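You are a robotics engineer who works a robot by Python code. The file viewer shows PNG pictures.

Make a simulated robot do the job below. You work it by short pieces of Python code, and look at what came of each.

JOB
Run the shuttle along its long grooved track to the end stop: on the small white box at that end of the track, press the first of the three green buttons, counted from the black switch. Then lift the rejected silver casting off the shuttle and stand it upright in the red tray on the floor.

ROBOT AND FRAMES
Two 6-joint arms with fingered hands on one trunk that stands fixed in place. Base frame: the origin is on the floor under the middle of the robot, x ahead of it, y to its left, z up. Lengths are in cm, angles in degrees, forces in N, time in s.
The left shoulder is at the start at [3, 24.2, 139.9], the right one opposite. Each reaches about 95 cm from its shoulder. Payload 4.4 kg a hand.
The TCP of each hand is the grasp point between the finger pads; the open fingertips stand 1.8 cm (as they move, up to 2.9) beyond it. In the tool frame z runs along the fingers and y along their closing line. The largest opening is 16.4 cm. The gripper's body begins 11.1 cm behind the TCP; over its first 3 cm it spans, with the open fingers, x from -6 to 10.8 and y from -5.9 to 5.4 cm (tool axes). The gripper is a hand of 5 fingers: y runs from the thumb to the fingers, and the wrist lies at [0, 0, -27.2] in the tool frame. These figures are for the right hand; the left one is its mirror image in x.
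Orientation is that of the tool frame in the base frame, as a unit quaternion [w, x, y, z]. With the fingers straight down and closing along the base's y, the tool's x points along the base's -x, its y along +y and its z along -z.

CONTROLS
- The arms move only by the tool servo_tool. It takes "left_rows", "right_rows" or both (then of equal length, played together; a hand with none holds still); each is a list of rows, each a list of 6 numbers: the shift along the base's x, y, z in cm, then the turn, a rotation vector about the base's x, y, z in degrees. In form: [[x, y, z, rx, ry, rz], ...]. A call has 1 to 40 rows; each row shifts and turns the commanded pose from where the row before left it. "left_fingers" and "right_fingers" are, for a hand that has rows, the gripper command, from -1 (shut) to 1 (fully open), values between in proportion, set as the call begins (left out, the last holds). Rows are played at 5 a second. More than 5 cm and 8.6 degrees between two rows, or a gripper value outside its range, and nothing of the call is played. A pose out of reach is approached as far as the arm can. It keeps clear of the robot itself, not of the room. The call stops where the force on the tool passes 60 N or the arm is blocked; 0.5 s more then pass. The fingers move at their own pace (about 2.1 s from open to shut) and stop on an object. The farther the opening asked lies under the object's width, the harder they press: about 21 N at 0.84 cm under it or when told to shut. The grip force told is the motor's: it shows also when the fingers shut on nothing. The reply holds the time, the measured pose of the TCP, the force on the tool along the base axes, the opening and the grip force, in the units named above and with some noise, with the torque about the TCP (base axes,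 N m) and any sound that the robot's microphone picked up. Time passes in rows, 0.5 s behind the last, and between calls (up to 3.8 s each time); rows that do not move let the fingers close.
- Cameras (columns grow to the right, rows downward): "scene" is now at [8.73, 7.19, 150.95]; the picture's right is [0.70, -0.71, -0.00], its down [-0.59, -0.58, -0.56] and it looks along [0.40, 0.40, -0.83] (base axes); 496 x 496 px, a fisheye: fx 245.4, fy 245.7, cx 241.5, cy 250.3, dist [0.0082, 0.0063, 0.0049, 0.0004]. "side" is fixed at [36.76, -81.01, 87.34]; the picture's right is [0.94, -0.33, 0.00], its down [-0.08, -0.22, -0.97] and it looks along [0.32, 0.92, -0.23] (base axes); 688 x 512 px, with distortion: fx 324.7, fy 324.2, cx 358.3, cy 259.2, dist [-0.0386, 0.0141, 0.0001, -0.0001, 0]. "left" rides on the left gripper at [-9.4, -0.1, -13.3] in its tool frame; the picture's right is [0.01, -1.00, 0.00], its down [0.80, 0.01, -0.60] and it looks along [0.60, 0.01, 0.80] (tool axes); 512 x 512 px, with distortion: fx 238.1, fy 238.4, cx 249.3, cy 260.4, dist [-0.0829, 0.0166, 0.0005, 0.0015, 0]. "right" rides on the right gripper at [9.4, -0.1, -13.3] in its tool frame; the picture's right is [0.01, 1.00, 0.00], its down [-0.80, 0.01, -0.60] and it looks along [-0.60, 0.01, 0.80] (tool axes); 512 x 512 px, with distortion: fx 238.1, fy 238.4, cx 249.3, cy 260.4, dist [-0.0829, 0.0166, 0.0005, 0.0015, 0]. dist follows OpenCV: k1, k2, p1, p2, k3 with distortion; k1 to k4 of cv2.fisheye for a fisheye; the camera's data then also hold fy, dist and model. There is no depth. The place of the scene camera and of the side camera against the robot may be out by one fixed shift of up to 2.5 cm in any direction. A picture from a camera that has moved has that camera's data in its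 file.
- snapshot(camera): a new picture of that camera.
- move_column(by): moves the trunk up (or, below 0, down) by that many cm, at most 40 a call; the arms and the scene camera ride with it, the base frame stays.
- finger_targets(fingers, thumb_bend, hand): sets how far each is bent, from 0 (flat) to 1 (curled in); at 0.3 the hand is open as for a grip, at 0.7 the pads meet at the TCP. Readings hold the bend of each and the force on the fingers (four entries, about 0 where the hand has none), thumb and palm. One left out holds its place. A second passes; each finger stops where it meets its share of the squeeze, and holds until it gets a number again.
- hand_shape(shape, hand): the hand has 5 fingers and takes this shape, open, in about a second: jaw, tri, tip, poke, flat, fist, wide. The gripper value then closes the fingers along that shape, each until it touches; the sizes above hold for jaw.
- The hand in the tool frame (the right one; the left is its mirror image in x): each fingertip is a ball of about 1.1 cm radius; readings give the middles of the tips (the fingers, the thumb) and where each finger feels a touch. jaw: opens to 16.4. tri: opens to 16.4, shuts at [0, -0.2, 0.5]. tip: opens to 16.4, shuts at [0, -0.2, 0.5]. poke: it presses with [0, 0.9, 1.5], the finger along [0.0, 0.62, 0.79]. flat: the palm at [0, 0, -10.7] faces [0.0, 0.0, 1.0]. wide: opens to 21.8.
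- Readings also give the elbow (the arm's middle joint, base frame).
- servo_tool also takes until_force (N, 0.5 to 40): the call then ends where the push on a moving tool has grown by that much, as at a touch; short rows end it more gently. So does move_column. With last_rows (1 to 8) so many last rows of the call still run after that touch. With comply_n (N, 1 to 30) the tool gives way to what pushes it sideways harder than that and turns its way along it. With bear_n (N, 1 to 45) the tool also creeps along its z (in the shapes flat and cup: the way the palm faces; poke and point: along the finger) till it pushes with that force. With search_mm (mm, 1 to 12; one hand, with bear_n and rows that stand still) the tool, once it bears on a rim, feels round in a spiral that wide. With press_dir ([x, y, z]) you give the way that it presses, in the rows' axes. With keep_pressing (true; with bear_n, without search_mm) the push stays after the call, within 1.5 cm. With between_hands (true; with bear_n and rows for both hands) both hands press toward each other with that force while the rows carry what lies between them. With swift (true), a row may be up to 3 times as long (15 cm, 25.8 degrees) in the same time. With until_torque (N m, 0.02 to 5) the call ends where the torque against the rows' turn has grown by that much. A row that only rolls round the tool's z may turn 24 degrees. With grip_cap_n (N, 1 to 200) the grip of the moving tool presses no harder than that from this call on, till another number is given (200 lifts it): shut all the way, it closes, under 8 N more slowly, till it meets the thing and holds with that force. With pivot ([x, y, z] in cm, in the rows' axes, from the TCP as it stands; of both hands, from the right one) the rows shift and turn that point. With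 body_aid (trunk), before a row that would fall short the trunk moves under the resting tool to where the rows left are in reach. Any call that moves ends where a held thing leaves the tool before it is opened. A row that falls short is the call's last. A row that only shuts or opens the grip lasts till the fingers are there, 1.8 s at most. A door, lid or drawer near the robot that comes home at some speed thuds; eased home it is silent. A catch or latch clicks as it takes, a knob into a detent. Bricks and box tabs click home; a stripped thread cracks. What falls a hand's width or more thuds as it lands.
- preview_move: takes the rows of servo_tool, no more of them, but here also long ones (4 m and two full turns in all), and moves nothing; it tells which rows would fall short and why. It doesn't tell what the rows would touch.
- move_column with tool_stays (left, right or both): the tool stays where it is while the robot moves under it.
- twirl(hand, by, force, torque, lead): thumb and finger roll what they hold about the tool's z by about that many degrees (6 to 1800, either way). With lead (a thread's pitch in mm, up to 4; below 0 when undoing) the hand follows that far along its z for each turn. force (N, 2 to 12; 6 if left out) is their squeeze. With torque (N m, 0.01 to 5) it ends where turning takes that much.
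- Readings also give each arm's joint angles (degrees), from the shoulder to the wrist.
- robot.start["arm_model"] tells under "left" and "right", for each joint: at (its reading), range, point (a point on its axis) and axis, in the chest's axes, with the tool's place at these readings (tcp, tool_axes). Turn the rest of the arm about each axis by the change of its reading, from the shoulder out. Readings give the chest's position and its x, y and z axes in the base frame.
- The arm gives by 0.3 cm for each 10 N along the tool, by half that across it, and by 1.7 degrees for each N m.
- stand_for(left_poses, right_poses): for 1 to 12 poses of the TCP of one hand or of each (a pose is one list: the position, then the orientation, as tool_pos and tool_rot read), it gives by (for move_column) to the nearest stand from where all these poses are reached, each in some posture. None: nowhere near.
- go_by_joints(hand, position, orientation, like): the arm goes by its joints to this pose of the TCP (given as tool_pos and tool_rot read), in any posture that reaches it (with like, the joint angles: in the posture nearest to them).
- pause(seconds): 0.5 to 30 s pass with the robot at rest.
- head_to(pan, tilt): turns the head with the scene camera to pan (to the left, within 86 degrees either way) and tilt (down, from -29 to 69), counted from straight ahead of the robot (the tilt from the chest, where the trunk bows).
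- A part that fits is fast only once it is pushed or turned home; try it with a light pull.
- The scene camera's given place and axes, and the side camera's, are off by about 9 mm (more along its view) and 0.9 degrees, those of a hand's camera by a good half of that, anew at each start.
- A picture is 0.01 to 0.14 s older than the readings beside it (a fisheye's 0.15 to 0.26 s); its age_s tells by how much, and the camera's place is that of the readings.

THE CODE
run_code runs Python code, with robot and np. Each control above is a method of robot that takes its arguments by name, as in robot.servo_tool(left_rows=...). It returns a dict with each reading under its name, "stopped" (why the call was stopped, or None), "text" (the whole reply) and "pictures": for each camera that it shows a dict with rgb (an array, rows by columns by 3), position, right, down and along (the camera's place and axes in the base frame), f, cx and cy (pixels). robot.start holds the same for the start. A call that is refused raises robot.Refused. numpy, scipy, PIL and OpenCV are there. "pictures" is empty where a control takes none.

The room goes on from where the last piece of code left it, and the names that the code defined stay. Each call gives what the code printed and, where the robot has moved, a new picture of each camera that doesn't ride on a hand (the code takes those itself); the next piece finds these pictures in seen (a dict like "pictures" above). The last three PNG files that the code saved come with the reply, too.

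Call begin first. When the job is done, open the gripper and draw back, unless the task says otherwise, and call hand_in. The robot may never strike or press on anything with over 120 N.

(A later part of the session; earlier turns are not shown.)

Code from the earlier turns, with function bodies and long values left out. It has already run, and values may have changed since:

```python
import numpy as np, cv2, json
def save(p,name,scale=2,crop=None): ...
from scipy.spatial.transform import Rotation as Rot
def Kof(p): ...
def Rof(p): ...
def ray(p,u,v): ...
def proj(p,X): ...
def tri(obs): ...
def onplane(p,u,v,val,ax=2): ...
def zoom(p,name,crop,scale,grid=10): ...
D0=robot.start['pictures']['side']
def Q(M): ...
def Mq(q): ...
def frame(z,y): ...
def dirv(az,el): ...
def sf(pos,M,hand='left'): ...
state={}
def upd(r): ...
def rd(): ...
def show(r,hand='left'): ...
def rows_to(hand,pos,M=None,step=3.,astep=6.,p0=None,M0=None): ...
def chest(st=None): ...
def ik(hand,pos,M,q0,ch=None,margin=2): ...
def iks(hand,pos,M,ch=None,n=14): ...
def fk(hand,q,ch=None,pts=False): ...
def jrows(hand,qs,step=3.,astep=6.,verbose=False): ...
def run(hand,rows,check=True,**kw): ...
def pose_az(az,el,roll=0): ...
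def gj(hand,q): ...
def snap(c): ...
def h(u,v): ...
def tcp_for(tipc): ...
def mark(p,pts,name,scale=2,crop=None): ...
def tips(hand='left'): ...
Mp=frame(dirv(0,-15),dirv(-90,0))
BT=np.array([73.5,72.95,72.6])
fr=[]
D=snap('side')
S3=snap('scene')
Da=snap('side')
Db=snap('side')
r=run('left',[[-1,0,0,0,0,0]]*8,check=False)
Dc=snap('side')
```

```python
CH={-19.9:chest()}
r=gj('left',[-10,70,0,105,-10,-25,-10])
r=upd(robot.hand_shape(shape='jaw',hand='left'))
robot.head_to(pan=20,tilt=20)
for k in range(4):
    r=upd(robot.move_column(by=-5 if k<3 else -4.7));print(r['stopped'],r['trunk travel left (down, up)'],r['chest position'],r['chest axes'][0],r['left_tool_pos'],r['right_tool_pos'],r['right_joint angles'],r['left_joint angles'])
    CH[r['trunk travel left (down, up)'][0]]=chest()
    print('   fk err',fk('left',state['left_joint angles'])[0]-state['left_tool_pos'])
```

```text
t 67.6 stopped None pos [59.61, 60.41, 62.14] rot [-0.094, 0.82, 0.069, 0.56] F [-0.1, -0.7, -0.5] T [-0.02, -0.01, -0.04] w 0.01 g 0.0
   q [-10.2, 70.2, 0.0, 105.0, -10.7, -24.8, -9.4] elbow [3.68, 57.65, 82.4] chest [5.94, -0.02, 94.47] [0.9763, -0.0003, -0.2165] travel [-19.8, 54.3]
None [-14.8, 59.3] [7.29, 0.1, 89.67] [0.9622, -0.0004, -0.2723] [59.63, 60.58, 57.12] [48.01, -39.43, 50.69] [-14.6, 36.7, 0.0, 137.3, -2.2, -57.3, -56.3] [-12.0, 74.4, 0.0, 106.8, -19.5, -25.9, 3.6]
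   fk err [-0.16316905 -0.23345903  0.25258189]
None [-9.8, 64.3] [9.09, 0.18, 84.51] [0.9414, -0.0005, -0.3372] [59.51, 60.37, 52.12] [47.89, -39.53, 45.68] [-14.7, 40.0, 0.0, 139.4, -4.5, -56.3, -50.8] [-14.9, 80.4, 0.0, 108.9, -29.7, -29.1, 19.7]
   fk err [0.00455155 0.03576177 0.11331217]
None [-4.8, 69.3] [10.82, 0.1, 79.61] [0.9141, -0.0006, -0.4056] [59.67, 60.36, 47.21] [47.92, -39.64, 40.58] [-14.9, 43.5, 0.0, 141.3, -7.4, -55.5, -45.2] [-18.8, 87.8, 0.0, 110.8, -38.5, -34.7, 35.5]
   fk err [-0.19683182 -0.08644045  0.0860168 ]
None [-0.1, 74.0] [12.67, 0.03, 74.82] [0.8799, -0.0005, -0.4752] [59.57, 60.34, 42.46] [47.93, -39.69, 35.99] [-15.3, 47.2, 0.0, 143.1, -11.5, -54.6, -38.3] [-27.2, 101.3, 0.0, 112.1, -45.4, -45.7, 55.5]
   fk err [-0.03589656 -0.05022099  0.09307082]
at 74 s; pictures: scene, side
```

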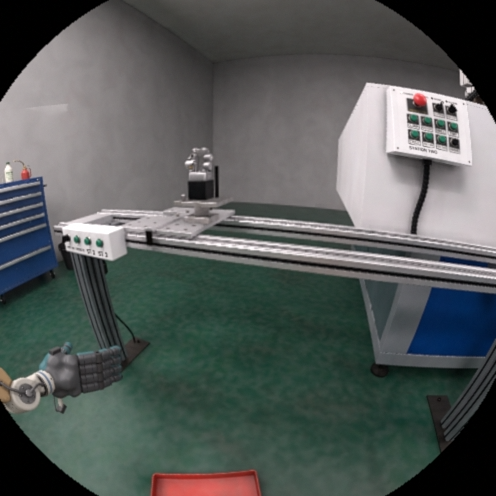

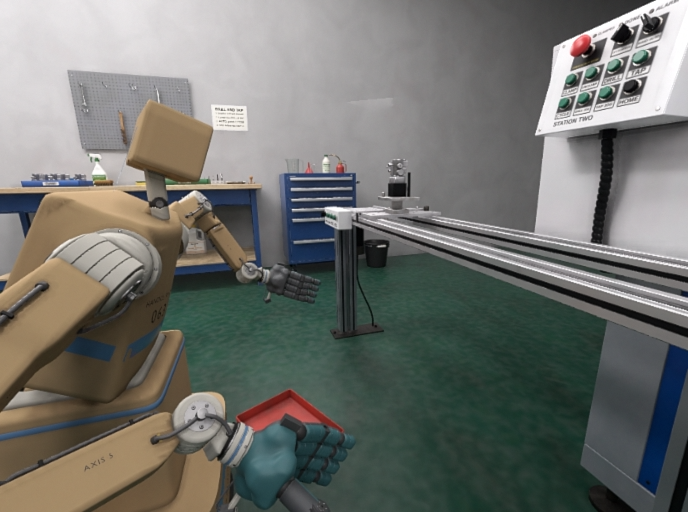

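```python
print(CH.keys())
C=np.array([94,38.5,93.])
for el in (-20,-25,-30,-35,-40):
    for az in (0,10,20):
        s=''
        for k,ch in CH.items():
            q,e=ik('left',C,pose_az(az,el),[70,20,0,30,0,-30,100],ch)
            q2,e2=ik('left',C,pose_az(az,el),[70,20,0,30,-90,30,150],ch)
            if e2<e:q,e=q2,e2
            s+=' | %s e%.1f q4 %.0f'%(k,e,q[3])
        print(el,az,s, sf(C,pose_az(az,el)))
for el in (-20,-30,-38):
    print(el,[(az,sf([45,19,6.5],pose_az(az,el))) for az in (-120,-100,-80,-60,-40,-20,0,20,40,60,80)])
```

```text
dict_keys([-19.9, -14.8, -9.8, -4.8, -0.1])
-20 0  | -19.9 e0.0 q4 64 | -14.8 e0.0 q4 66 | -9.8 e0.0 q4 68 | -4.8 e0.0 q4 68 | -0.1 e0.0 q4 67 by: 0.0
-20 10  | -19.9 e0.0 q4 66 | -14.8 e0.0 q4 68 | -9.8 e0.0 q4 70 | -4.8 e0.0 q4 70 | -0.1 e0.0 q4 69 by: 0.0
-20 20  | -19.9 e0.0 q4 64 | -14.8 e0.0 q4 67 | -9.8 e0.0 q4 68 | -4.8 e0.0 q4 69 | -0.1 e0.0 q4 68 by: 0.0
-25 0  | -19.9 e0.0 q4 60 | -14.8 e0.0 q4 62 | -9.8 e0.0 q4 63 | -4.8 e0.0 q4 62 | -0.1 e0.0 q4 60 by: 10.0
-25 10  | -19.9 e0.0 q4 62 | -14.8 e0.0 q4 64 | -9.8 e0.0 q4 65 | -4.8 e0.0 q4 64 | -0.1 e0.0 q4 63 by: 10.0
-25 20  | -19.9 e0.0 q4 60 | -14.8 e0.0 q4 62 | -9.8 e0.0 q4 63 | -4.8 e0.0 q4 63 | -0.1 e0.0 q4 61 by: 0.0
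-30 0  | -19.9 e0.0 q4 54 | -14.8 e0.0 q4 55 | -9.8 e0.0 q4 56 | -4.8 e0.0 q4 55 | -0.1 e0.0 q4 52 by: None
-30 10  | -19.9 e0.0 q4 56 | -14.8 e0.0 q4 58 | -9.8 e0.0 q4 58 | -4.8 e0.0 q4 57 | -0.1 e0.0 q4 55 by: None
-30 20  | -19.9 e0.0 q4 54 | -14.8 e0.0 q4 56 | -9.8 e0.0 q4 57 | -4.8 e0.0 q4 56 | -0.1 e0.0 q4 54 by: None
-35 0  | -19.9 e0.0 q4 47 | -14.8 e0.0 q4 48 | -9.8 e0.0 q4 48 | -4.8 e0.0 q4 46 | -0.1 e0.0 q4 42 by: None
-35 10  | -19.9 e0.0 q4 49 | -14.8 e0.0 q4 50 | -9.8 e0.0 q4 50 | -4.8 e0.0 q4 48 | -0.1 e0.0 q4 45 by: None
-35 20  | -19.9 e0.0 q4 47 | -14.8 e0.0 q4 48 | -9.8 e0.0 q4 48 | -4.8 e0.0 q4 47 | -0.1 e0.0 q4 43 by: None
-40 0  | -19.9 e0.0 q4 36 | -14.8 e0.0 q4 36 | -9.8 e0.0 q4 36 | -4.8 e0.0 q4 32 | -0.1 e0.0 q4 24 by: None
-40 10  | -19.9 e0.0 q4 39 | -14.8 e0.0 q4 39 | -9.8 e0.0 q4 39 | -4.8 e0.0 q4 36 | -0.1 e0.0 q4 30 by: None
-40 20  | -19.9 e0.0 q4 36 | -14.8 e0.0 q4 37 | -9.8 e0.0 q4 37 | -4.8 e0.0 q4 34 | -0.1 e0.0 q4 27 by: None
-20 [(-120, 'by: None'), (-100, 'by: None'), (-80, 'by: None'), (-60, 'by: 0.0'), (-40, 'by: 0.0'), (-20, 'by: None'), (0, 'by: None'), (20, 'by: None'), (40, 'by: None'), (60, 'by: None'), (80, 'by: None')]
-30 [(-120, 'by: None'), (-100, 'by: None'), (-80, 'by: 0.0'), (-60, 'by: 0.0'), (-40, 'by: 0.0'), (-20, 'by: 0.0'), (0, 'by: None'), (20, 'by: None'), (40, 'by: None'), (60, 'by: None'), (80, 'by: None')]
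-38 [(-120, 'by: None'), (-100, 'by: 0.0'), (-80, 'by: 0.0'), (-60, 'by: 0.0'), (-40, 'by: 0.0'), (-20, 'by: 10.0'), (0, 'by: None'), (20, 'by: None'), (40, 'by: None'), (60, 'by: None'), (80, 'by: None')]
at 74 s; pictures: scene, side
```

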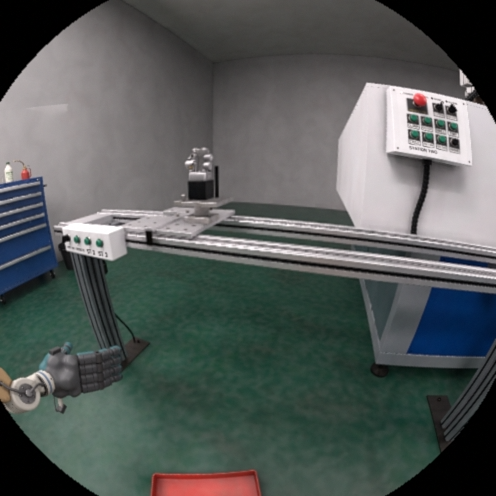

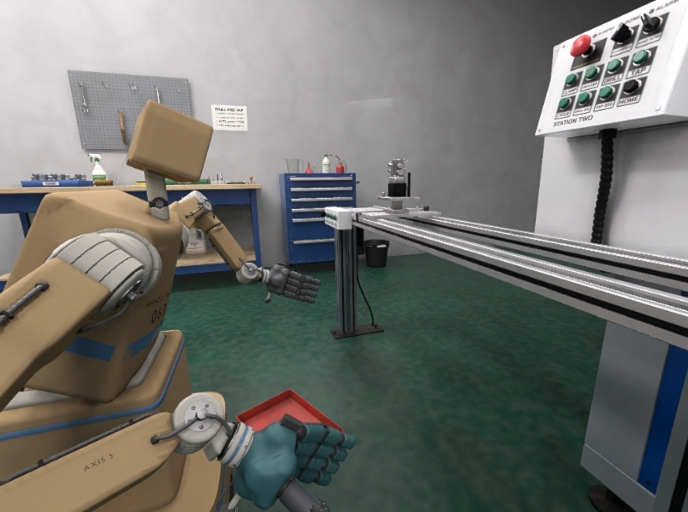

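```python
r=upd(robot.move_column(by=10));show(r)
Mg=pose_az(0,-27)
for p in ([56,40,62],[58,40,80],[66,39,98],[78,38.5,101],[94,38.5,93],[94,38.5,98]):
    print(p,iks('left',p,Mg,n=8))
```

```text
t 76.3 stopped None pos [59.7, 60.41, 52.46] rot [-0.091, 0.818, 0.07, 0.563] F [0.2, -0.3, -0.4] T [-0.01, 0.01, 0.02] w 16.39 g 0.0
   q [-14.6, 79.7, 0.0, 108.6, -29.6, -28.8, 19.0] elbow [6.93, 59.15, 78.44] chest [8.92, 0.07, 84.7] [0.9425, -0.0005, -0.3342] travel [-10.1, 64.0]
[56, 40, 62] []
[58, 40, 80] []
[66, 39, 98] [array([ 48. , 118.4,   0. , 113.4, -93. ,  53.2, -45.6]), array([ 48. , 118.5,   0. , 113.4,  87.1, -53.2, 134.4]), array([ 59.6, 102.5,   0. , 114.2,  78.3, -70.1, 132. ])]
[78, 38.5, 101] [array([ 86.5,  61.5,   0. ,  91.4,  46.7, -95. , 108.4])]
[94, 38.5, 93] [array([  92.3,   45.2,    0. ,   59.9, -148.7,   73.7,  -87.7]), array([ 92.3,  45.2,   0. ,  59.8,  31.3, -73.7,  92.3])]
[94, 38.5, 98] [array([ 100.3,   45.1,    0. ,   52.7, -150.2,   75.2,  -90.5]), array([100.3,  45.1,   0. ,  52.6,  29.8, -75.2,  89.5])]
at 76 s; pictures: scene, side
```

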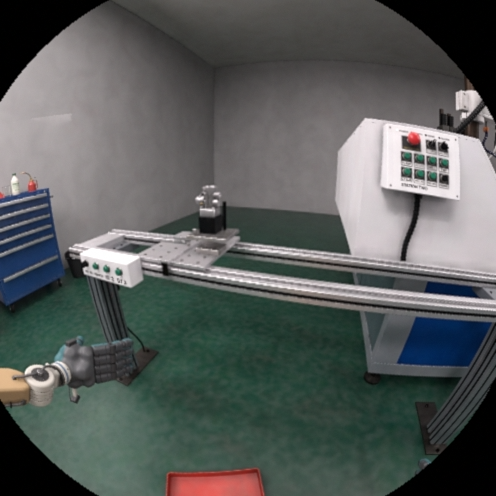

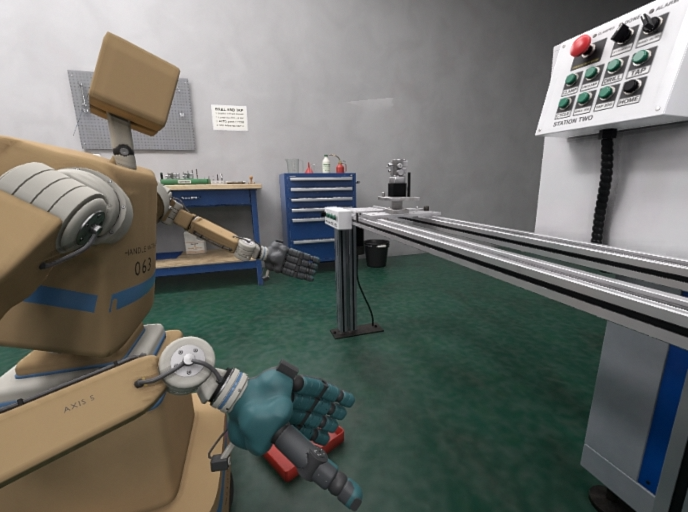

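```python
chN=chest();chB=CH[-0.1]
def chmix(s):
    return chN[0]*(1-s)+chB[0]*s, (Rot.from_rotvec(s*Rot.from_matrix(chB[1]@chN[1].T).as_rotvec()).as_matrix()@chN[1])
def trace(wps,q0,el=-27,n=4):
    q=np.array(q0,float)
    for a,b in zip(wps,wps[1:]):
        for s in np.linspace(0,1,n+1)[1:]:
            w=np.array(a,float)*(1-s)+np.array(b,float)*s;ch=chmix(w[4])
            q,e=ik('left',w[:3],pose_az(w[3],el),q,ch);P=fk('left',q,ch,pts=True)[2]
            print(w.round(1),q,'e%.2f'%e,'elb',P[3].round(0),'wr',P[5].round(0))
wps=[[94,38.5,93,0,0],[94,38.5,98,0,0],[78,36,98,-10,0],[63,27,92,-45,0],[62,25,60,-45,0],[62,25,50,-45,1],[50,20,25,-50,1],[46,19,6.5,-50,1]]
trace(wps,[92.3,45.2,0,59.8,31.3,-73.7,92.3],n=3)
```

```text
[94.  38.5 94.7  0.   0. ] [ 94.8  45.2   0.   57.7  30.9 -74.4  91.4] e0.00 elb [46. 38. 85.] wr [ 70.  38. 107.]
[94.  38.5 96.3  0.   0. ] [ 97.5  45.2   0.   55.3  30.4 -74.9  90.5] e0.00 elb [46. 37. 86.] wr [ 70.  39. 109.]
[94.  38.5 98.   0.   0. ] [100.3  45.1   0.   52.6  29.8 -75.2  89.5] e0.00 elb [46. 37. 88.] wr [ 70.  38. 110.]
[88.7 37.7 98.  -3.3  0. ] [ 92.4  50.2   0.   69.7  38.  -83.   94.1] e0.00 elb [44. 41. 85.] wr [ 64.  39. 110.]
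[83.3 36.8 98.  -6.7  0. ] [ 86.1  56.6   0.   82.5  47.5 -87.   99.1] e0.00 elb [42. 45. 83.] wr [ 59.  40. 110.]
[ 78.  36.  98. -10.   0.] [ 80.4  64.7   0.   93.   58.3 -87.2 104.7] e0.00 elb [38. 49. 83.] wr [ 54.  40. 110.]
[ 73.   33.   96.  -21.7   0. ] [ 70.4  76.2   0.  100.4  78.3 -76.7 102.7] e0.00 elb [32. 54. 84.] wr [ 50.  42. 108.]
[ 68.   30.   94.  -33.3   0. ] [ 58.   90.3   0.  105.6 100.6 -60.8  93.6] e0.00 elb [25. 57. 88.] wr [ 48.  43. 106.]
[ 63.  27.  92. -45.   0.] [ 40.  110.6   0.  107.7 137.3 -43.   65.8] e0.61 elb [17. 57. 97.] wr [ 47.  44. 105.]
[ 62.7  26.3  81.3 -45.    0. ] [ 23.9 110.5   0.  114.7 140.7 -27.7  54.8] e1.58 elb [18. 57. 96.] wr [47. 43. 94.]
[ 62.3  25.7  70.7 -45.    0. ] [ 14.2  97.8   0.  120.8 118.6 -20.8  61.7] e0.00 elb [17. 59. 88.] wr [45. 43. 83.]
[ 62.  25.  60. -45.   0.] [ 15.2  68.1   0.  118.9  89.  -36.2  66.3] e0.00 elb [16. 57. 70.] wr [45. 42. 72.]
[ 62.   25.   56.7 -45.    0.3] [ 13.9  73.9   0.  120.9  91.5 -30.1  66.8] e0.00 elb [16. 58. 69.] wr [45. 42. 69.]
[ 62.   25.   53.3 -45.    0.7] [ 11.9  80.8   0.  122.8  95.2 -22.6  66.3] e0.00 elb [17. 59. 70.] wr [45. 42. 66.]
[ 62.  25.  50. -45.   1.] [  8.3  90.1   0.  124.5 104.2 -12.5  61.3] e0.00 elb [19. 59. 72.] wr [45. 42. 62.]
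[ 58.   23.3  41.7 -46.7   1. ] [  6.5  65.9   0.  124.1  87.3 -25.6  56.5] e0.00 elb [13. 56. 59.] wr [41. 41. 54.]
[ 54.   21.7  33.3 -48.3   1. ] [  3.1  46.7   0.  119.2  85.9 -34.4  37.8] e0.00 elb [ 7. 50. 50.] wr [38. 40. 46.]
[ 50.  20.  25. -50.   1.] [  0.5  32.4   0.  110.2  88.7 -40.4  17.3] e0.00 elb [ 3. 43. 46.] wr [34. 39. 37.]
[ 48.7  19.7  18.8 -50.    1. ] [  1.6  25.8   0.   99.9  92.9 -42.5   3.3] e0.00 elb [ 3. 40. 44.] wr [33. 38. 31.]
[ 47.3  19.3  12.7 -50.    1. ] [  4.1  21.2   0.   87.6  98.7 -44.  -10.9] e0.00 elb [ 4. 37. 42.] wr [32. 38. 25.]
[ 46.   19.    6.5 -50.    1. ] [  8.3  18.    0.   72.5 106.2 -46.  -26. ] e0.00 elb [ 6. 35. 41.] wr [30. 38. 19.]
at 76 s; pictures: none, as the robot has not moved
```

```python
wps=[[94,38.5,98,0,0],[80,33,99,-10,0],[67,20,95,-38,0],[66,18,60,-40,0],[62,18,48,-42,0],[62,18,38,-42,1],[52,19,25,-50,1],[47,19,6.5,-50,1]]
trace(wps,[100.3,45.1,0,52.6,29.8,-75.2,89.5],n=4)
qv,e=ik('left',np.array([63,18,58.]),pose_az(-40,-27),[15,68,0,119,89,-36,66]);print(qv,e)
qa=np.array(state['left_joint angles'])
for s in np.linspace(0,1,7):
    p,Mx=fk('left',qa+(qv-qa)*s);print(p.round(1),Mx[:,2].round(2))
```

```text
[90.5 37.1 98.2 -2.5  0. ] [ 95.2  47.7   0.   64.8  34.6 -81.2  92.7] e0.00 elb [45. 39. 86.] wr [ 66.  38. 111.]
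[87.  35.8 98.5 -5.   0. ] [ 91.4  50.5   0.   74.5  39.7 -85.7  96. ] e0.00 elb [44. 41. 84.] wr [ 63.  38. 111.]
[83.5 34.4 98.8 -7.5  0. ] [ 88.3  53.7   0.   82.8  45.1 -88.9  99.5] e0.00 elb [43. 43. 83.] wr [ 59.  38. 111.]
[ 80.  33.  99. -10.   0.] [ 85.7  57.3   0.   90.1  51.  -90.9 103.2] e0.00 elb [41. 45. 83.] wr [ 56.  37. 111.]
[ 76.8  29.8  98.  -17.    0. ] [ 81.9  60.7   0.   96.7  60.3 -89.3 104.7] e0.00 elb [40. 47. 83.] wr [ 54.  37. 110.]
[ 73.5  26.5  97.  -24.    0. ] [ 78.5  63.9   0.  102.4  69.  -86.4 105.5] e0.00 elb [38. 49. 82.] wr [ 51.  36. 109.]
[ 70.2  23.2  96.  -31.    0. ] [ 75.6  66.8   0.  107.2  76.9 -82.9 105.4] e0.00 elb [36. 50. 82.] wr [ 49.  36. 108.]
[ 67.  20.  95. -38.   0.] [ 73.1  68.9   0.  111.5  83.9 -79.3 104.4] e0.00 elb [35. 51. 82.] wr [ 48.  35. 107.]
[ 66.8  19.5  86.2 -38.5   0. ] [ 57.9  71.    0.  119.4  81.  -67.3 104.2] e0.00 elb [31. 54. 78.] wr [48. 35. 99.]
[ 66.5  19.   77.5 -39.    0. ] [ 45.3  66.5   0.  123.8  73.4 -60.5 101.5] e0.00 elb [28. 54. 73.] wr [48. 34. 90.]
[ 66.2  18.5  68.8 -39.5   0. ] [ 35.4  56.    0.  124.4  65.  -58.3  93.9] e0.00 elb [25. 51. 65.] wr [48. 34. 81.]
[ 66.  18.  60. -40.   0.] [ 27.6  43.6   0.  121.1  59.3 -56.5  81.3] e0.00 elb [21. 47. 58.] wr [47. 34. 72.]
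[ 65.   18.   57.  -40.5   0. ] [ 24.   40.8   0.  120.4  59.1 -54.7  76.6] e0.00 elb [19. 46. 57.] wr [47. 34. 69.]
[ 64.  18.  54. -41.   0.] [ 20.8  38.    0.  119.2  59.3 -53.   71.4] e0.00 elb [17. 45. 55.] wr [46. 34. 66.]
[ 63.   18.   51.  -41.5   0. ] [ 17.8  35.1   0.  117.6  60.  -51.3  65.7] e0.00 elb [15. 44. 54.] wr [45. 34. 63.]
[ 62.  18.  48. -42.   0.] [ 15.2  32.3   0.  115.4  61.2 -49.7  59.5] e0.00 elb [13. 43. 53.] wr [44. 34. 60.]
[ 62.   18.   45.5 -42.    0.2] [ 15.6  33.8   0.  117.   61.2 -48.5  60.7] e0.00 elb [13. 43. 51.] wr [44. 34. 58.]
[ 62.   18.   43.  -42.    0.5] [ 16.1  35.4   0.  118.5  61.1 -47.1  61.9] e0.00 elb [13. 44. 49.] wr [44. 34. 55.]
[ 62.   18.   40.5 -42.    0.8] [ 16.5  37.    0.  120.   61.  -45.6  63.1] e0.00 elb [14. 45. 47.] wr [44. 34. 53.]
[ 62.  18.  38. -42.   1.] [ 16.8  38.7   0.  121.5  60.7 -44.   64.4] e0.00 elb [14. 46. 45.] wr [44. 34. 50.]
[ 59.5  18.2  34.8 -44.    1. ] [ 12.6  36.8   0.  119.4  66.2 -42.   54.1] e0.00 elb [11. 45. 45.] wr [42. 35. 47.]
[ 57.   18.5  31.5 -46.    1. ] [  9.   34.7   0.  116.6  72.4 -40.9  42.9] e0.00 elb [ 8. 44. 45.] wr [40. 36. 44.]
[ 54.5  18.8  28.2 -48.    1. ] [  6.   32.6   0.  113.2  78.9 -40.9  31.5] e0.00 elb [ 6. 43. 45.] wr [38. 37. 41.]
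[ 52.  19.  25. -50.   1.] [  3.8  30.6   0.  109.   85.1 -41.9  20.2] e0.00 elb [ 5. 42. 44.] wr [36. 38. 37.]
[ 50.8  19.   20.4 -50.    1. ] [  3.9  26.2   0.  101.6  89.1 -42.7   9.1] e0.00 elb [ 4. 40. 43.] wr [35. 38. 33.]
[ 49.5  19.   15.8 -50.    1. ] [  4.8  22.8   0.   93.1  93.9 -43.4  -2.1] e0.00 elb [ 4. 38. 42.] wr [34. 38. 28.]
[ 48.2  19.   11.1 -50.    1. ] [  6.6  20.2   0.   83.3  99.5 -44.4 -13.5] e0.00 elb [ 5. 36. 41.] wr [33. 38. 23.]
[ 47.   19.    6.5 -50.    1. ] [  9.6  18.1   0.   71.7 105.9 -45.9 -25.4] e0.00 elb [ 7. 35. 40.] wr [31. 38. 19.]
[ 21.6  43.6   0.  124.9  58.  -53.8  81.2] 1.588191411633049e-14
[59.4 60.4 52.4] [ 0.91  0.23 -0.34]
[60.8 58.  51.8] [ 0.89  0.26 -0.37]
[62.1 53.8 50.8] [ 0.87  0.22 -0.43]
[63.5 47.2 50. ] [ 0.86  0.11 -0.51]
[64.6 38.6 50.5] [ 0.83 -0.08 -0.55]
[64.7 28.5 53.1] [ 0.78 -0.32 -0.54]
[63. 18. 58.] [ 0.68 -0.57 -0.45]
at 76 s; pictures: none, as the robot has not moved
```

```python
r=gj('left',qv)
r=run('left',rows_to('left',[65,18,75],pose_az(-39,-27)))
if r and not r['stopped']: r=run('left',rows_to('left',[66,19,95],pose_az(-38,-27)))
L6=snap('left');save(L6,'l.png')
```

```text
t 79.1 stopped None pos [62.88, 17.91, 58.03] rot [0.491, 0.291, 0.801, -0.179] F [-0.6, 0.3, -0.2] T [0.0, 0.02, -0.02] w 16.39 g 0.0
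   q [21.0, 43.5, 0.0, 125.7, 57.5, -53.6, 81.2] elbow [17.13, 47.67, 58.0] chest [9.07, -0.03, 84.74] [0.9423, 0.0, -0.3347] travel [-10.1, 64.0]
t 80.9 stopped None pos [65.1, 18.04, 75.01] rot [0.491, 0.284, 0.805, -0.174] F [0.7, 0.3, 0.1] T [0.01, -0.01, 0.01] w 16.39 g 0.1
   q [40.8, 65.1, 0.0, 128.7, 68.6, -59.5, 104.3] elbow [26.01, 53.69, 71.29] chest [9.11, 0.0, 84.73] [0.9422, 0.0, -0.3352] travel [-10.1, 64.0]
t 83.6 stopped None pos [65.96, 19.02, 94.87] rot [0.495, 0.28, 0.804, -0.172] F [1.4, -0.9, 0.2] T [-0.01, -0.05, -0.02] w 16.39 g 0.1
   q [72.3, 70.2, 0.0, 115.4, 84.1, -78.0, 107.3] elbow [34.16, 51.75, 83.01] chest [9.04, 0.01, 84.83] [0.9421, 0.0, -0.3355] travel [-10.1, 64.0]
at 84 s; pictures: scene, side, l.png
```

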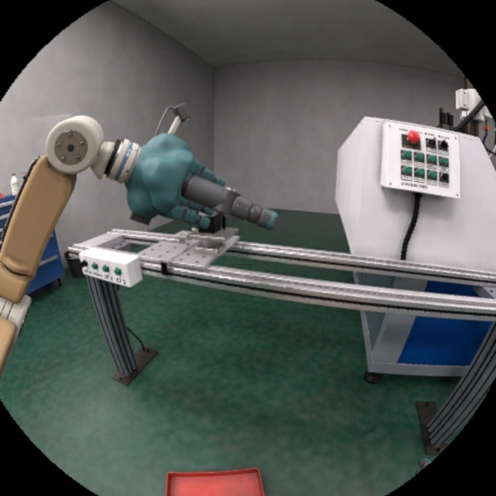

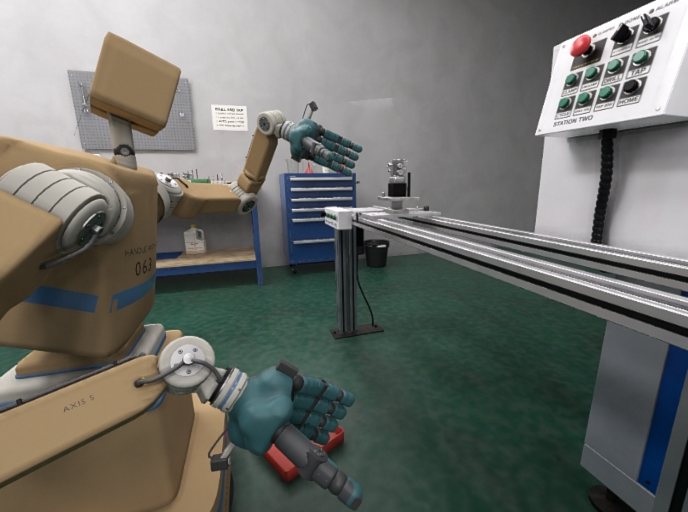

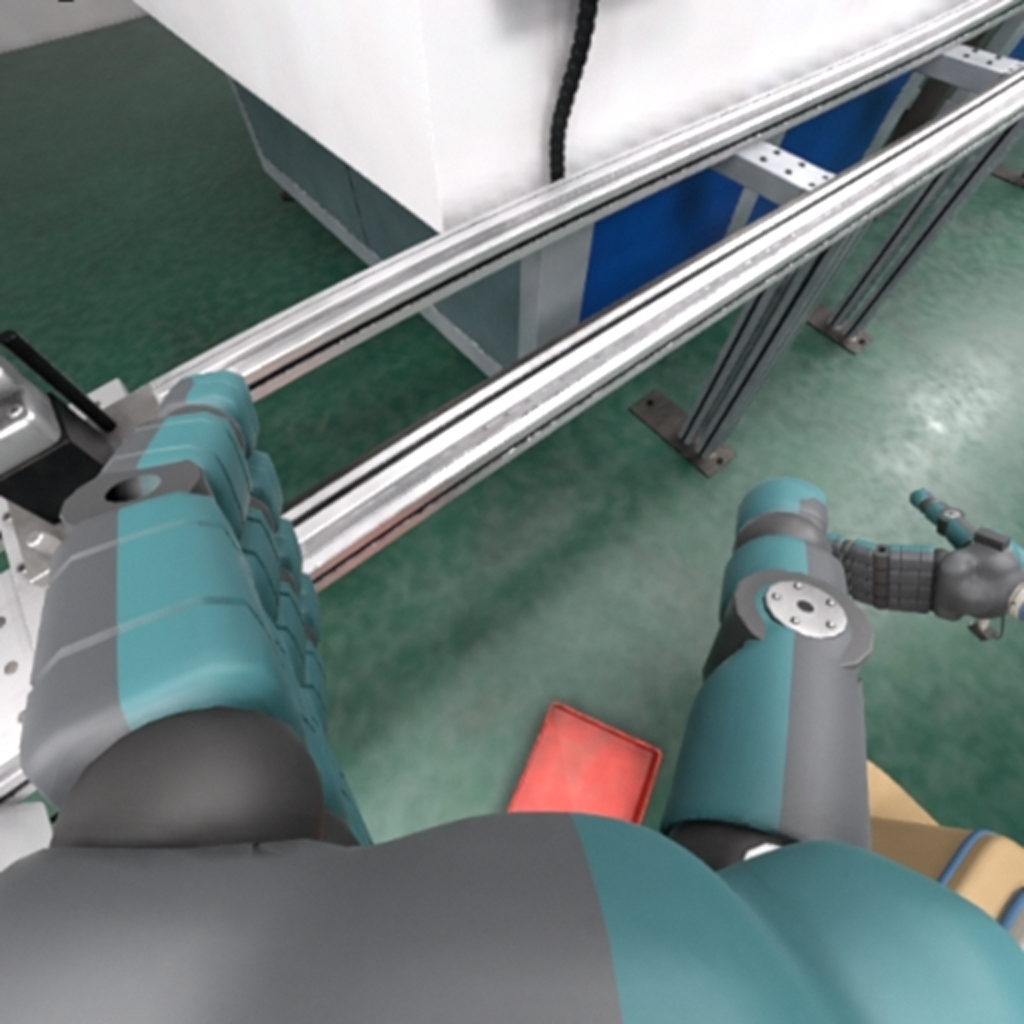

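```python
V=[]
for p,az,el in (([79,38,92],0,-8),([80,31,91],22,-5),([80,46,91],-22,-8)):
    print(ik('left',np.array(p,float),pose_az(az,el),state['left_joint angles']))
    r=run('left',rows_to('left',p,pose_az(az,el),step=2.5,astep=4))
    if r is None or r['stopped']: break
    V.append(snap('left'))
for i,v in enumerate(V):
    u,w=proj(v,[94,38.5,90])[0].astype(int);print(u,w)
    zoom(v,'v%d.png'%i,(max(u-80,0),max(w-80,0),u+80,w+80),6)
```

```text
(array([ 54.8,  68.5,   0. , 111. ,  35.6, -60.2, 128. ]), 1.0012376141993612e-13)
t 86.4 stopped None pos [78.98, 38.1, 92.08] rot [0.656, -0.002, 0.755, 0.001] F [-0.1, 0.1, -0.7] T [0.0, -0.05, 0.01] w 16.39 g 0.2
   q [54.4, 69.3, 0.0, 112.1, 35.3, -60.4, 129.2] elbow [29.98, 53.94, 76.85] chest [9.03, 0.04, 84.83] [0.9421, -0.0001, -0.3354] travel [-10.1, 64.0]
(array([ 67.7,  25.8,   0. , 112.1, -17.4, -85.4, 116.5]), 1.6834607165229726e-13)
t 88.1 stopped None pos [80.04, 30.84, 90.95] rot [0.661, -0.138, 0.726, 0.129] F [-0.2, 0.2, -0.8] T [0.02, 0.01, 0.0] w 16.39 g 0.1
   q [67.5, 25.9, 0.0, 113.4, -17.3, -86.1, 115.9] elbow [41.67, 32.11, 65.64] chest [9.23, -0.14, 84.78] [0.9419, 0.0005, -0.336] travel [-10.1, 64.0]
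(array([ 45.9,  83.2,   0. ,  84.3, 107.4, -35. ,  66.4]), 3.43880735564771e-14)
t 91.3 stopped None pos [80.1, 46.06, 91.06] rot [0.646, 0.139, 0.74, -0.126] F [0.4, 0.0, 0.3] T [0.0, 0.01, -0.05] w 16.39 g 0.0
   q [45.3, 83.8, 0.0, 85.3, 107.0, -33.9, 67.7] elbow [24.39, 57.28, 82.56] chest [9.02, 0.12, 84.75] [0.9421, -0.0003, -0.3353] travel [-10.1, 64.0]
246 180
235 174
265 169
at 91 s; pictures: scene, side, v0.png, v1.png, v2.png
```

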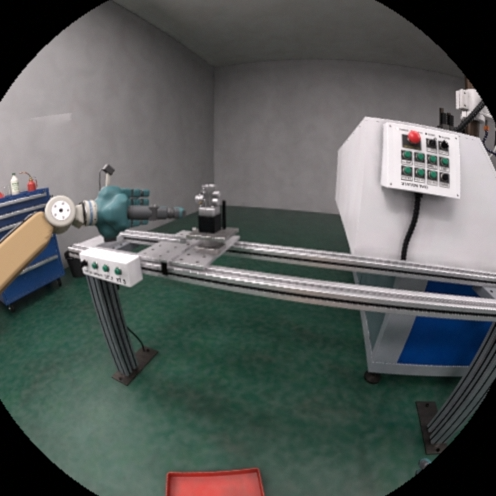

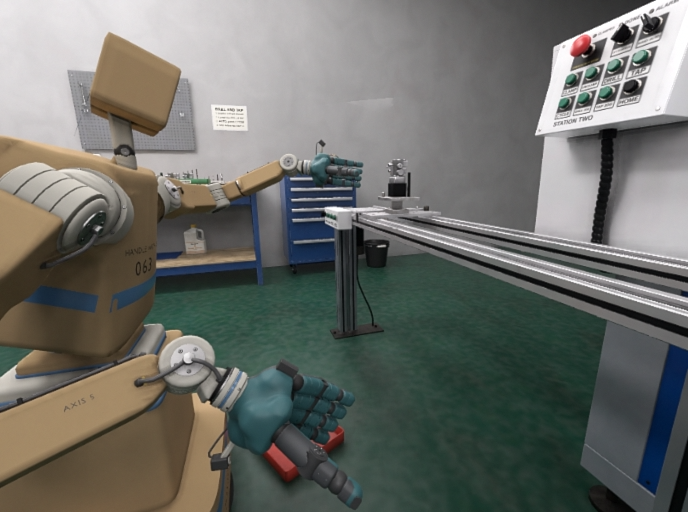

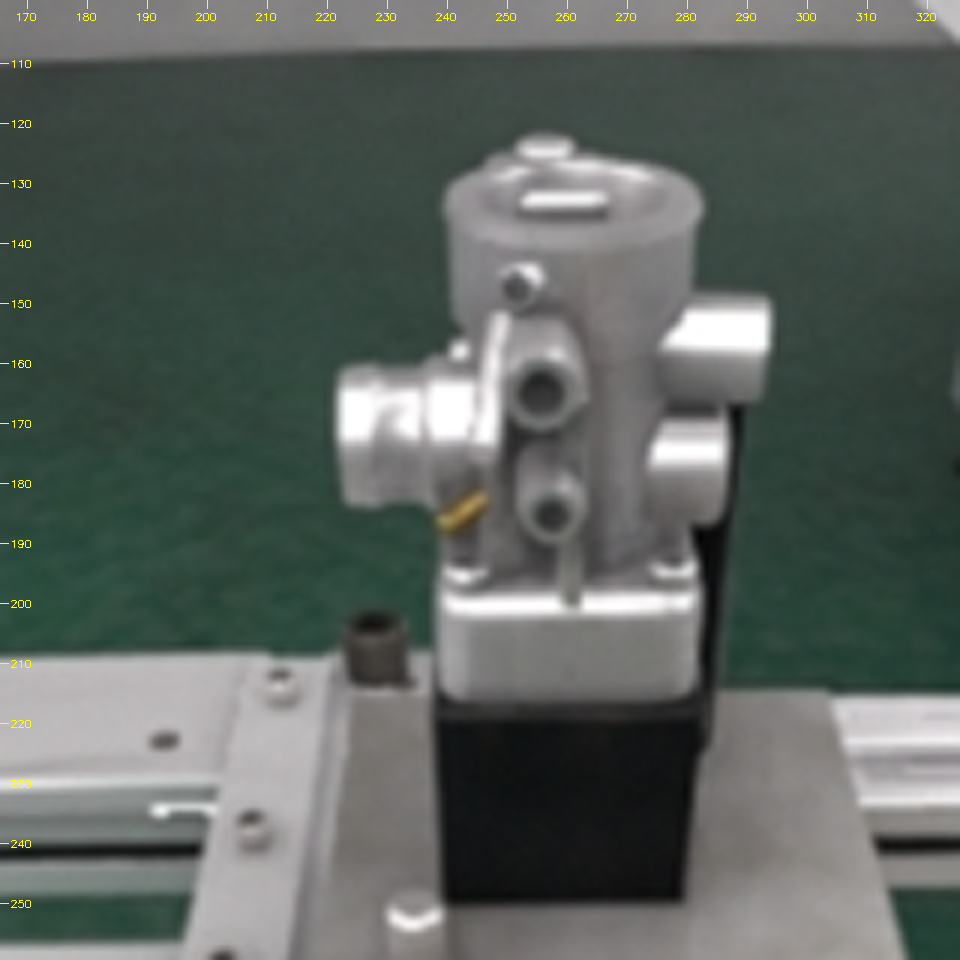

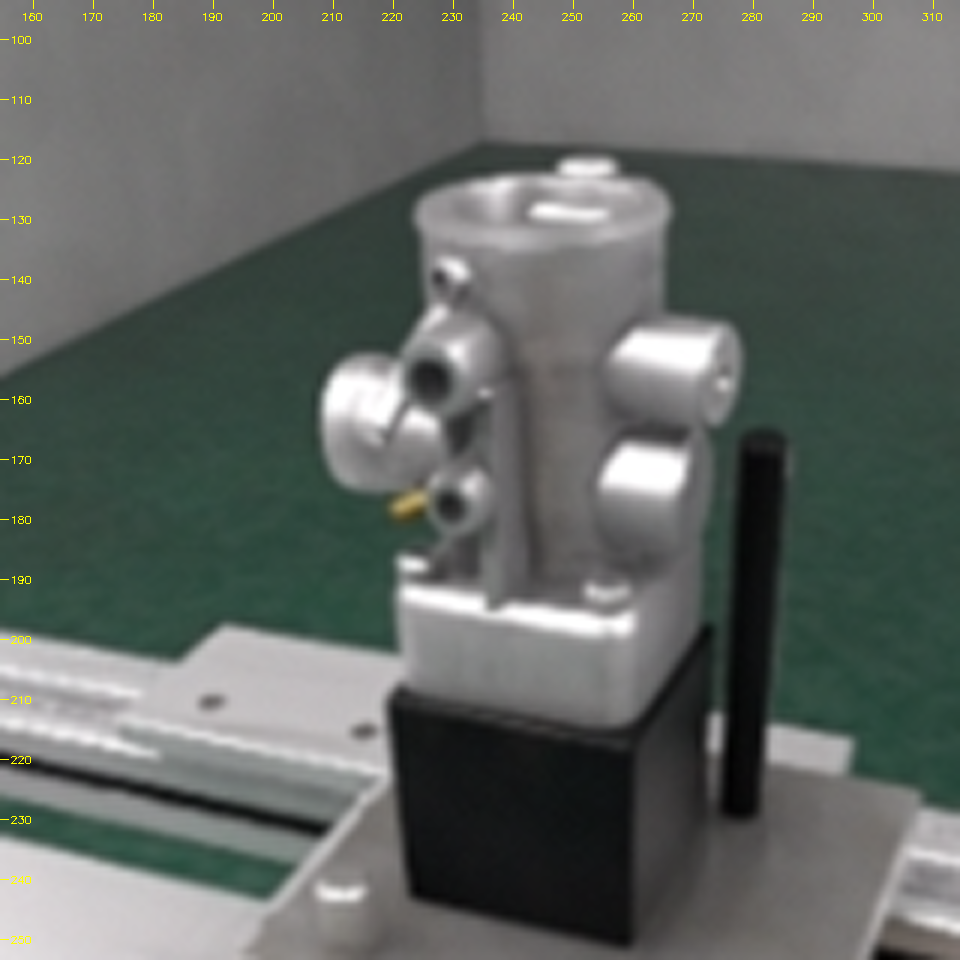

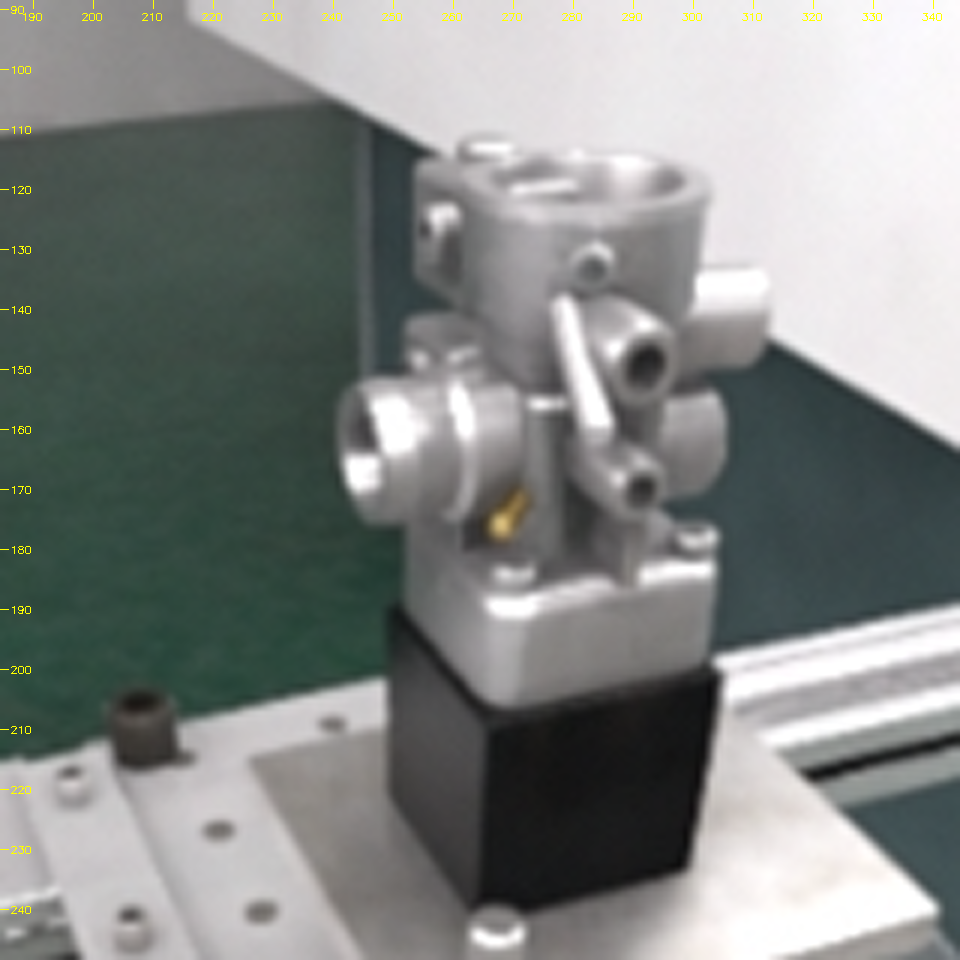

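```python
def cor(p):
    p=dict(p);p['position']=np.array(p['position'])-0.42*np.array(p['right'])-0.4*np.array(p['down']);return p
A,B,Cc=[cor(v) for v in V]
F={}
def t3(n,*o):
    obs=[(p,*uv) for p,uv in zip((A,B,Cc),o) if uv is not None];F[n]=tri(obs)[0];print(n,tri(obs))
t3('block top front left',(237.5,218.5),(219.3,210),(265.8,209))
t3('block top front right',(282,218.5),(260,217),(305,201))
t3('block bottom front right',(279.5,249.5),(260,251),(299.5,233))
t3('block back right top',None,(273,198),None) if False else None
print('block back right',onplane(B,273,198,F['block top front right'][2]),'back left',onplane(Cc,249.3,189.5,F['block top front right'][2]))
t3('front hole up',(255.5,164.5),(226.3,156.3),(292.3,149))
t3('front hole low',(257.5,185),(229.6,177.7),(291.4,169.8))
t3('top rim centre',(261.3,133),(245,128),(281.5,119))
t3('top screw',(256.5,124),(252.3,121),(266,112.8))
t3('left boss end',(222.3,172),None,(244.8,163.5))
t3('right boss up end',(293.7,157.5),(274.7,155.5),(311.5,141.5))
t3('right boss low end',(286.5,177),(269.5,175.5),(304.5,162))
t3('rod base',(281,224),(278,229),None)
print('rod base',onplane(B,278,228.7,F['block bottom front right'][2]))
print('rod top',onplane(B,281.8,166.5,onplane(B,278,228.7,F['block bottom front right'][2])[0],0))
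t3('pin top',(234.7,250),(211.3,240.3),(267.3,242.5))
```

```text
block top front left (array([91.2 , 40.04, 86.89]), [0.07, 0.15, 0.08])
block top front right (array([91.15, 34.69, 86.92]), [0.04, 0.05, 0.01])
block bottom front right (array([91.19, 34.62, 81.8 ]), [0.09, 0.1, 0.01])
block back right [96.07 34.66 86.92] back left [96.49 40.05 86.92]
front hole up (array([90.18, 37.96, 93.95]), [0.05, 0.13, 0.08])
front hole low (array([90.2 , 37.76, 91.76]), [0.07, 0.15, 0.09])
top rim centre (array([93.85, 37.38, 95.82]), [0.09, 0.13, 0.1])
top screw (array([96.93, 37.78, 95.87]), [0.08, 0.11, 0.04])
left boss end (array([93.7 , 41.68, 91.75]), [0.04, 0.04])
right boss up end (array([93.02, 33.81, 93.49]), [0.08, 0.04, 0.04])
right boss low end (array([93.08, 34.33, 91.2 ]), [0.11, 0.02, 0.09])
rod base (array([96.94, 33.88, 81.77]), [0.13, 0.13])
rod base [96.75 33.86 81.8 ]
rod top [96.75 33.94 90.96]
pin top (array([89.27, 40.53, 83.45]), [0.15, 0.17, 0.04])
at 91 s; pictures: none, as the robot has not moved
```

```python
Mg=pose_az(-5,-27)
Lb=np.array([93.7,41.7,91.75]);Rb=np.array([93.02,33.8,93.49])
G=Lb-Mg@np.array([1.35,3.97,1.5]);print('G',G,'Lb',Mg.T@(Lb-G),'Rb',Mg.T@(Rb-G),'rod',Mg.T@(np.array([96.8,33.9,91])-G))
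print(ik('left',G,Mg,[92.3,45.2,0,59.8,31.3,-73.7,92.3]),ik('left',G+[0,0,4],Mg,[92.3,45.2,0,59.8,31.3,-73.7,92.3]))
r=run('left',rows_to('left',G-12*Mg[:,2],Mg,step=2,astep=3))
for g in (0.4,0.0,-0.1):
    r=upd(robot.servo_tool(left_rows=[[0]*6]*6,left_fingers=g));print(g,r['left_gripper_width'],r['left_fingertips'],r['left_bend'])
L7=snap('left');mark(cor(L7),list(tips())+[Lb,Rb],'l.png')
D=snap('side');zoom(D,'d.png',(310,120,430,220),9)
```

```text
G [92.63312269 37.80817491 93.63384456] Lb [1.35 3.97 1.5 ] Rb [-0.20539881 -3.95920402  0.71996272] rod [ 0.30761036 -3.53013584  5.19782181]
(array([ 91. ,  47.6,   0. ,  62.5,  38.2, -75.2,  89.2]), 2.467589624114581e-13) (array([ 97.4,  47.4,   0. ,  57. ,  36.9, -77. ,  87. ]), 6.217585824071348e-14)
t 93.7 stopped None pos [81.98, 38.74, 99.02] rot [0.521, 0.04, 0.852, -0.023] F [0.6, -0.4, 0.0] T [-0.05, 0.0, 0.0] w 16.39 g 0.1
   q [85.3, 60.6, 0.0, 85.2, 50.0, -88.1, 101.1] elbow [40.44, 46.46, 84.3] chest [9.1, 0.04, 84.69] [0.9418, -0.0001, -0.3361] travel [-10.1, 64.0]
0.4 11.47 [[-4.31, 6.86, 0.55], [-1.43, 6.9, 0.59], [1.37, 6.86, 0.65], [4.26, 6.84, 0.56], [-0.06, -7.22, 0.36]] [0.42, 0.41]
0.0 8.23 [[-4.27, 5.17, 0.77], [-1.36, 5.23, 0.72], [1.45, 5.19, 0.65], [4.36, 5.21, 0.68], [-0.04, -5.62, 0.31]] [0.5, 0.5]
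-0.1 7.29 [[-4.26, 4.85, 0.73], [-1.43, 4.8, 0.72], [1.39, 4.76, 0.68], [4.3, 4.75, 0.75], [-0.04, -5.08, 0.27]] [0.52, 0.52]
at 100 s; pictures: scene, side, l.png, d.png
```

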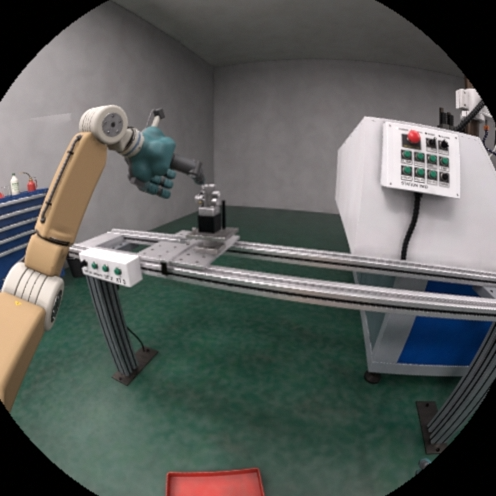

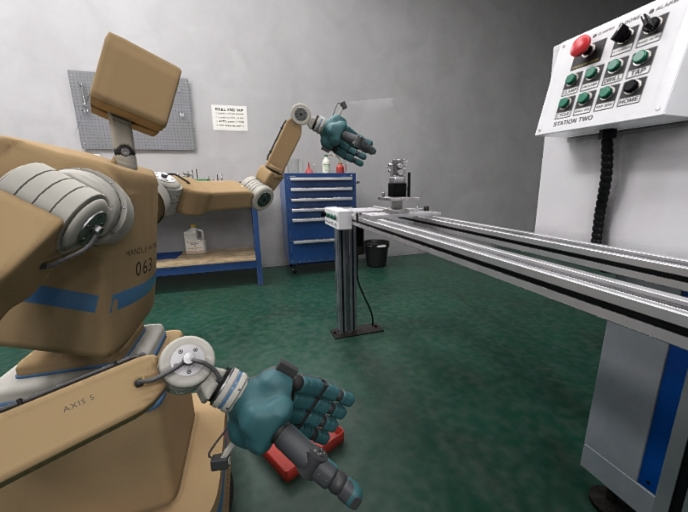

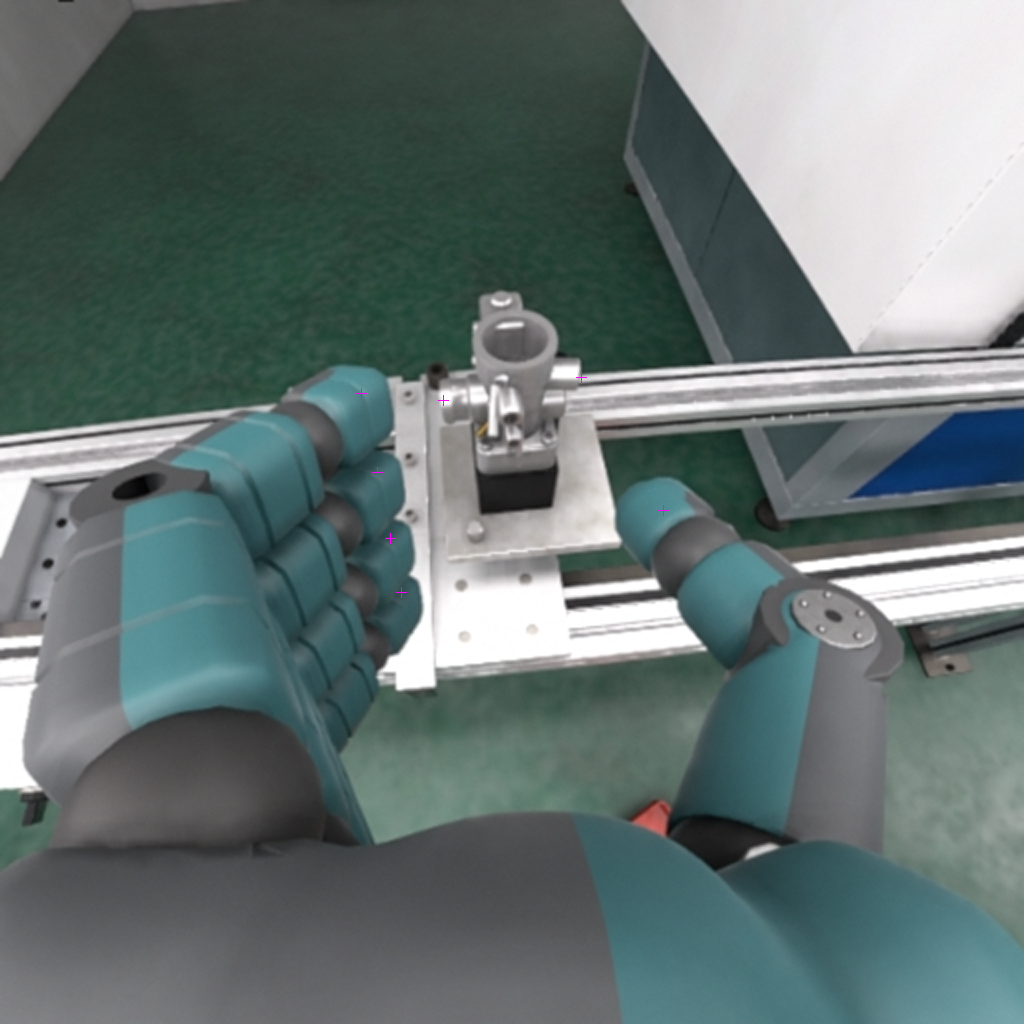

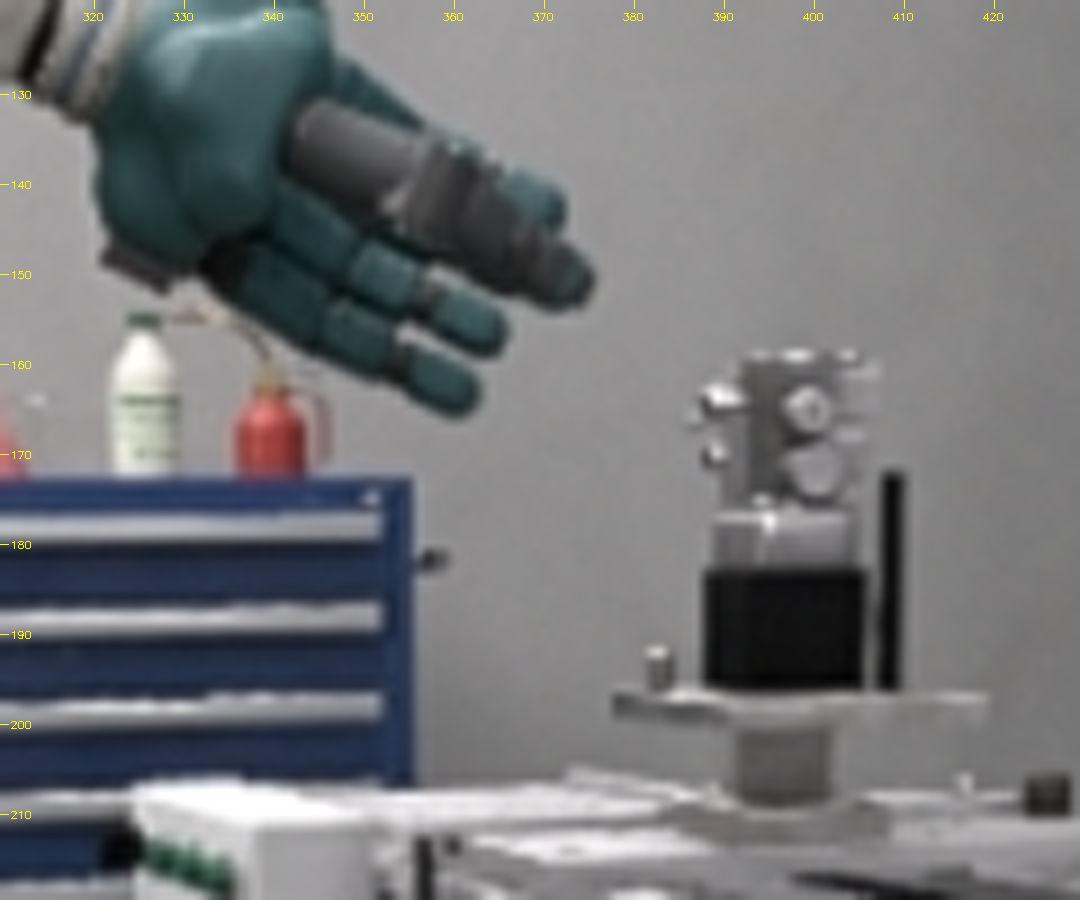

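```python
G=Lb-Mg@np.array([1.3,3.97,0.5]);print(G)
r=upd(robot.servo_tool(left_rows=[[0]*6]*6,left_fingers=0.55));print(r['left_gripper_width'])
r=run('left',rows_to('left',G-4*Mg[:,2],Mg,step=1.0),until_force=4)
if r and not r['stopped']: r=run('left',rows_to('left',G,Mg,step=.5),until_force=3)
print(r['left_finger forces'])
L8=snap('left');mark(cor(L8),list(tips())+[Lb,Rb],'l.png',4,(130,130,390,390))
D=snap('side');zoom(D,'d.png',(340,120,440,210),10)
print(tips().round(2))
```

```text
[93.49812552 37.73249697 93.13530373]
12.82
t 107.3 stopped None pos [90.07, 38.32, 95.12] rot [0.52, 0.036, 0.853, -0.02] F [0.1, 0.1, -0.1] T [0.01, 0.03, 0.0] w 12.82 g 0.1
   q [88.7, 50.9, 0.0, 70.5, 40.6, -79.8, 92.7] elbow [43.42, 41.42, 83.33] chest [9.14, 0.01, 84.69] [0.9417, 0.0, -0.3366] travel [-10.1, 64.0]
t 109.7 stopped None pos [93.47, 37.59, 93.17] rot [0.524, 0.036, 0.851, -0.023] F [-0.4, 0.9, 0.2] T [0.02, 0.01, -0.02] w 12.82 g 0.1
   q [90.3, 47.3, 0.0, 63.3, 37.8, -74.4, 89.6] elbow [44.75, 39.57, 83.56] chest [9.15, 0.01, 84.69] [0.9416, 0.0, -0.3367] travel [-10.1, 64.0]
[0.0, 0.0, 0.0, 0.0, 0.0, 0.0]
[[96.64 44.78 96.66]
 [95.31 44.96 94.04]
 [94.04 45.   91.59]
 [92.79 45.12 88.92]
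 [93.02 29.76 93.04]]
at 110 s; pictures: scene, side, l.png, d.png
```

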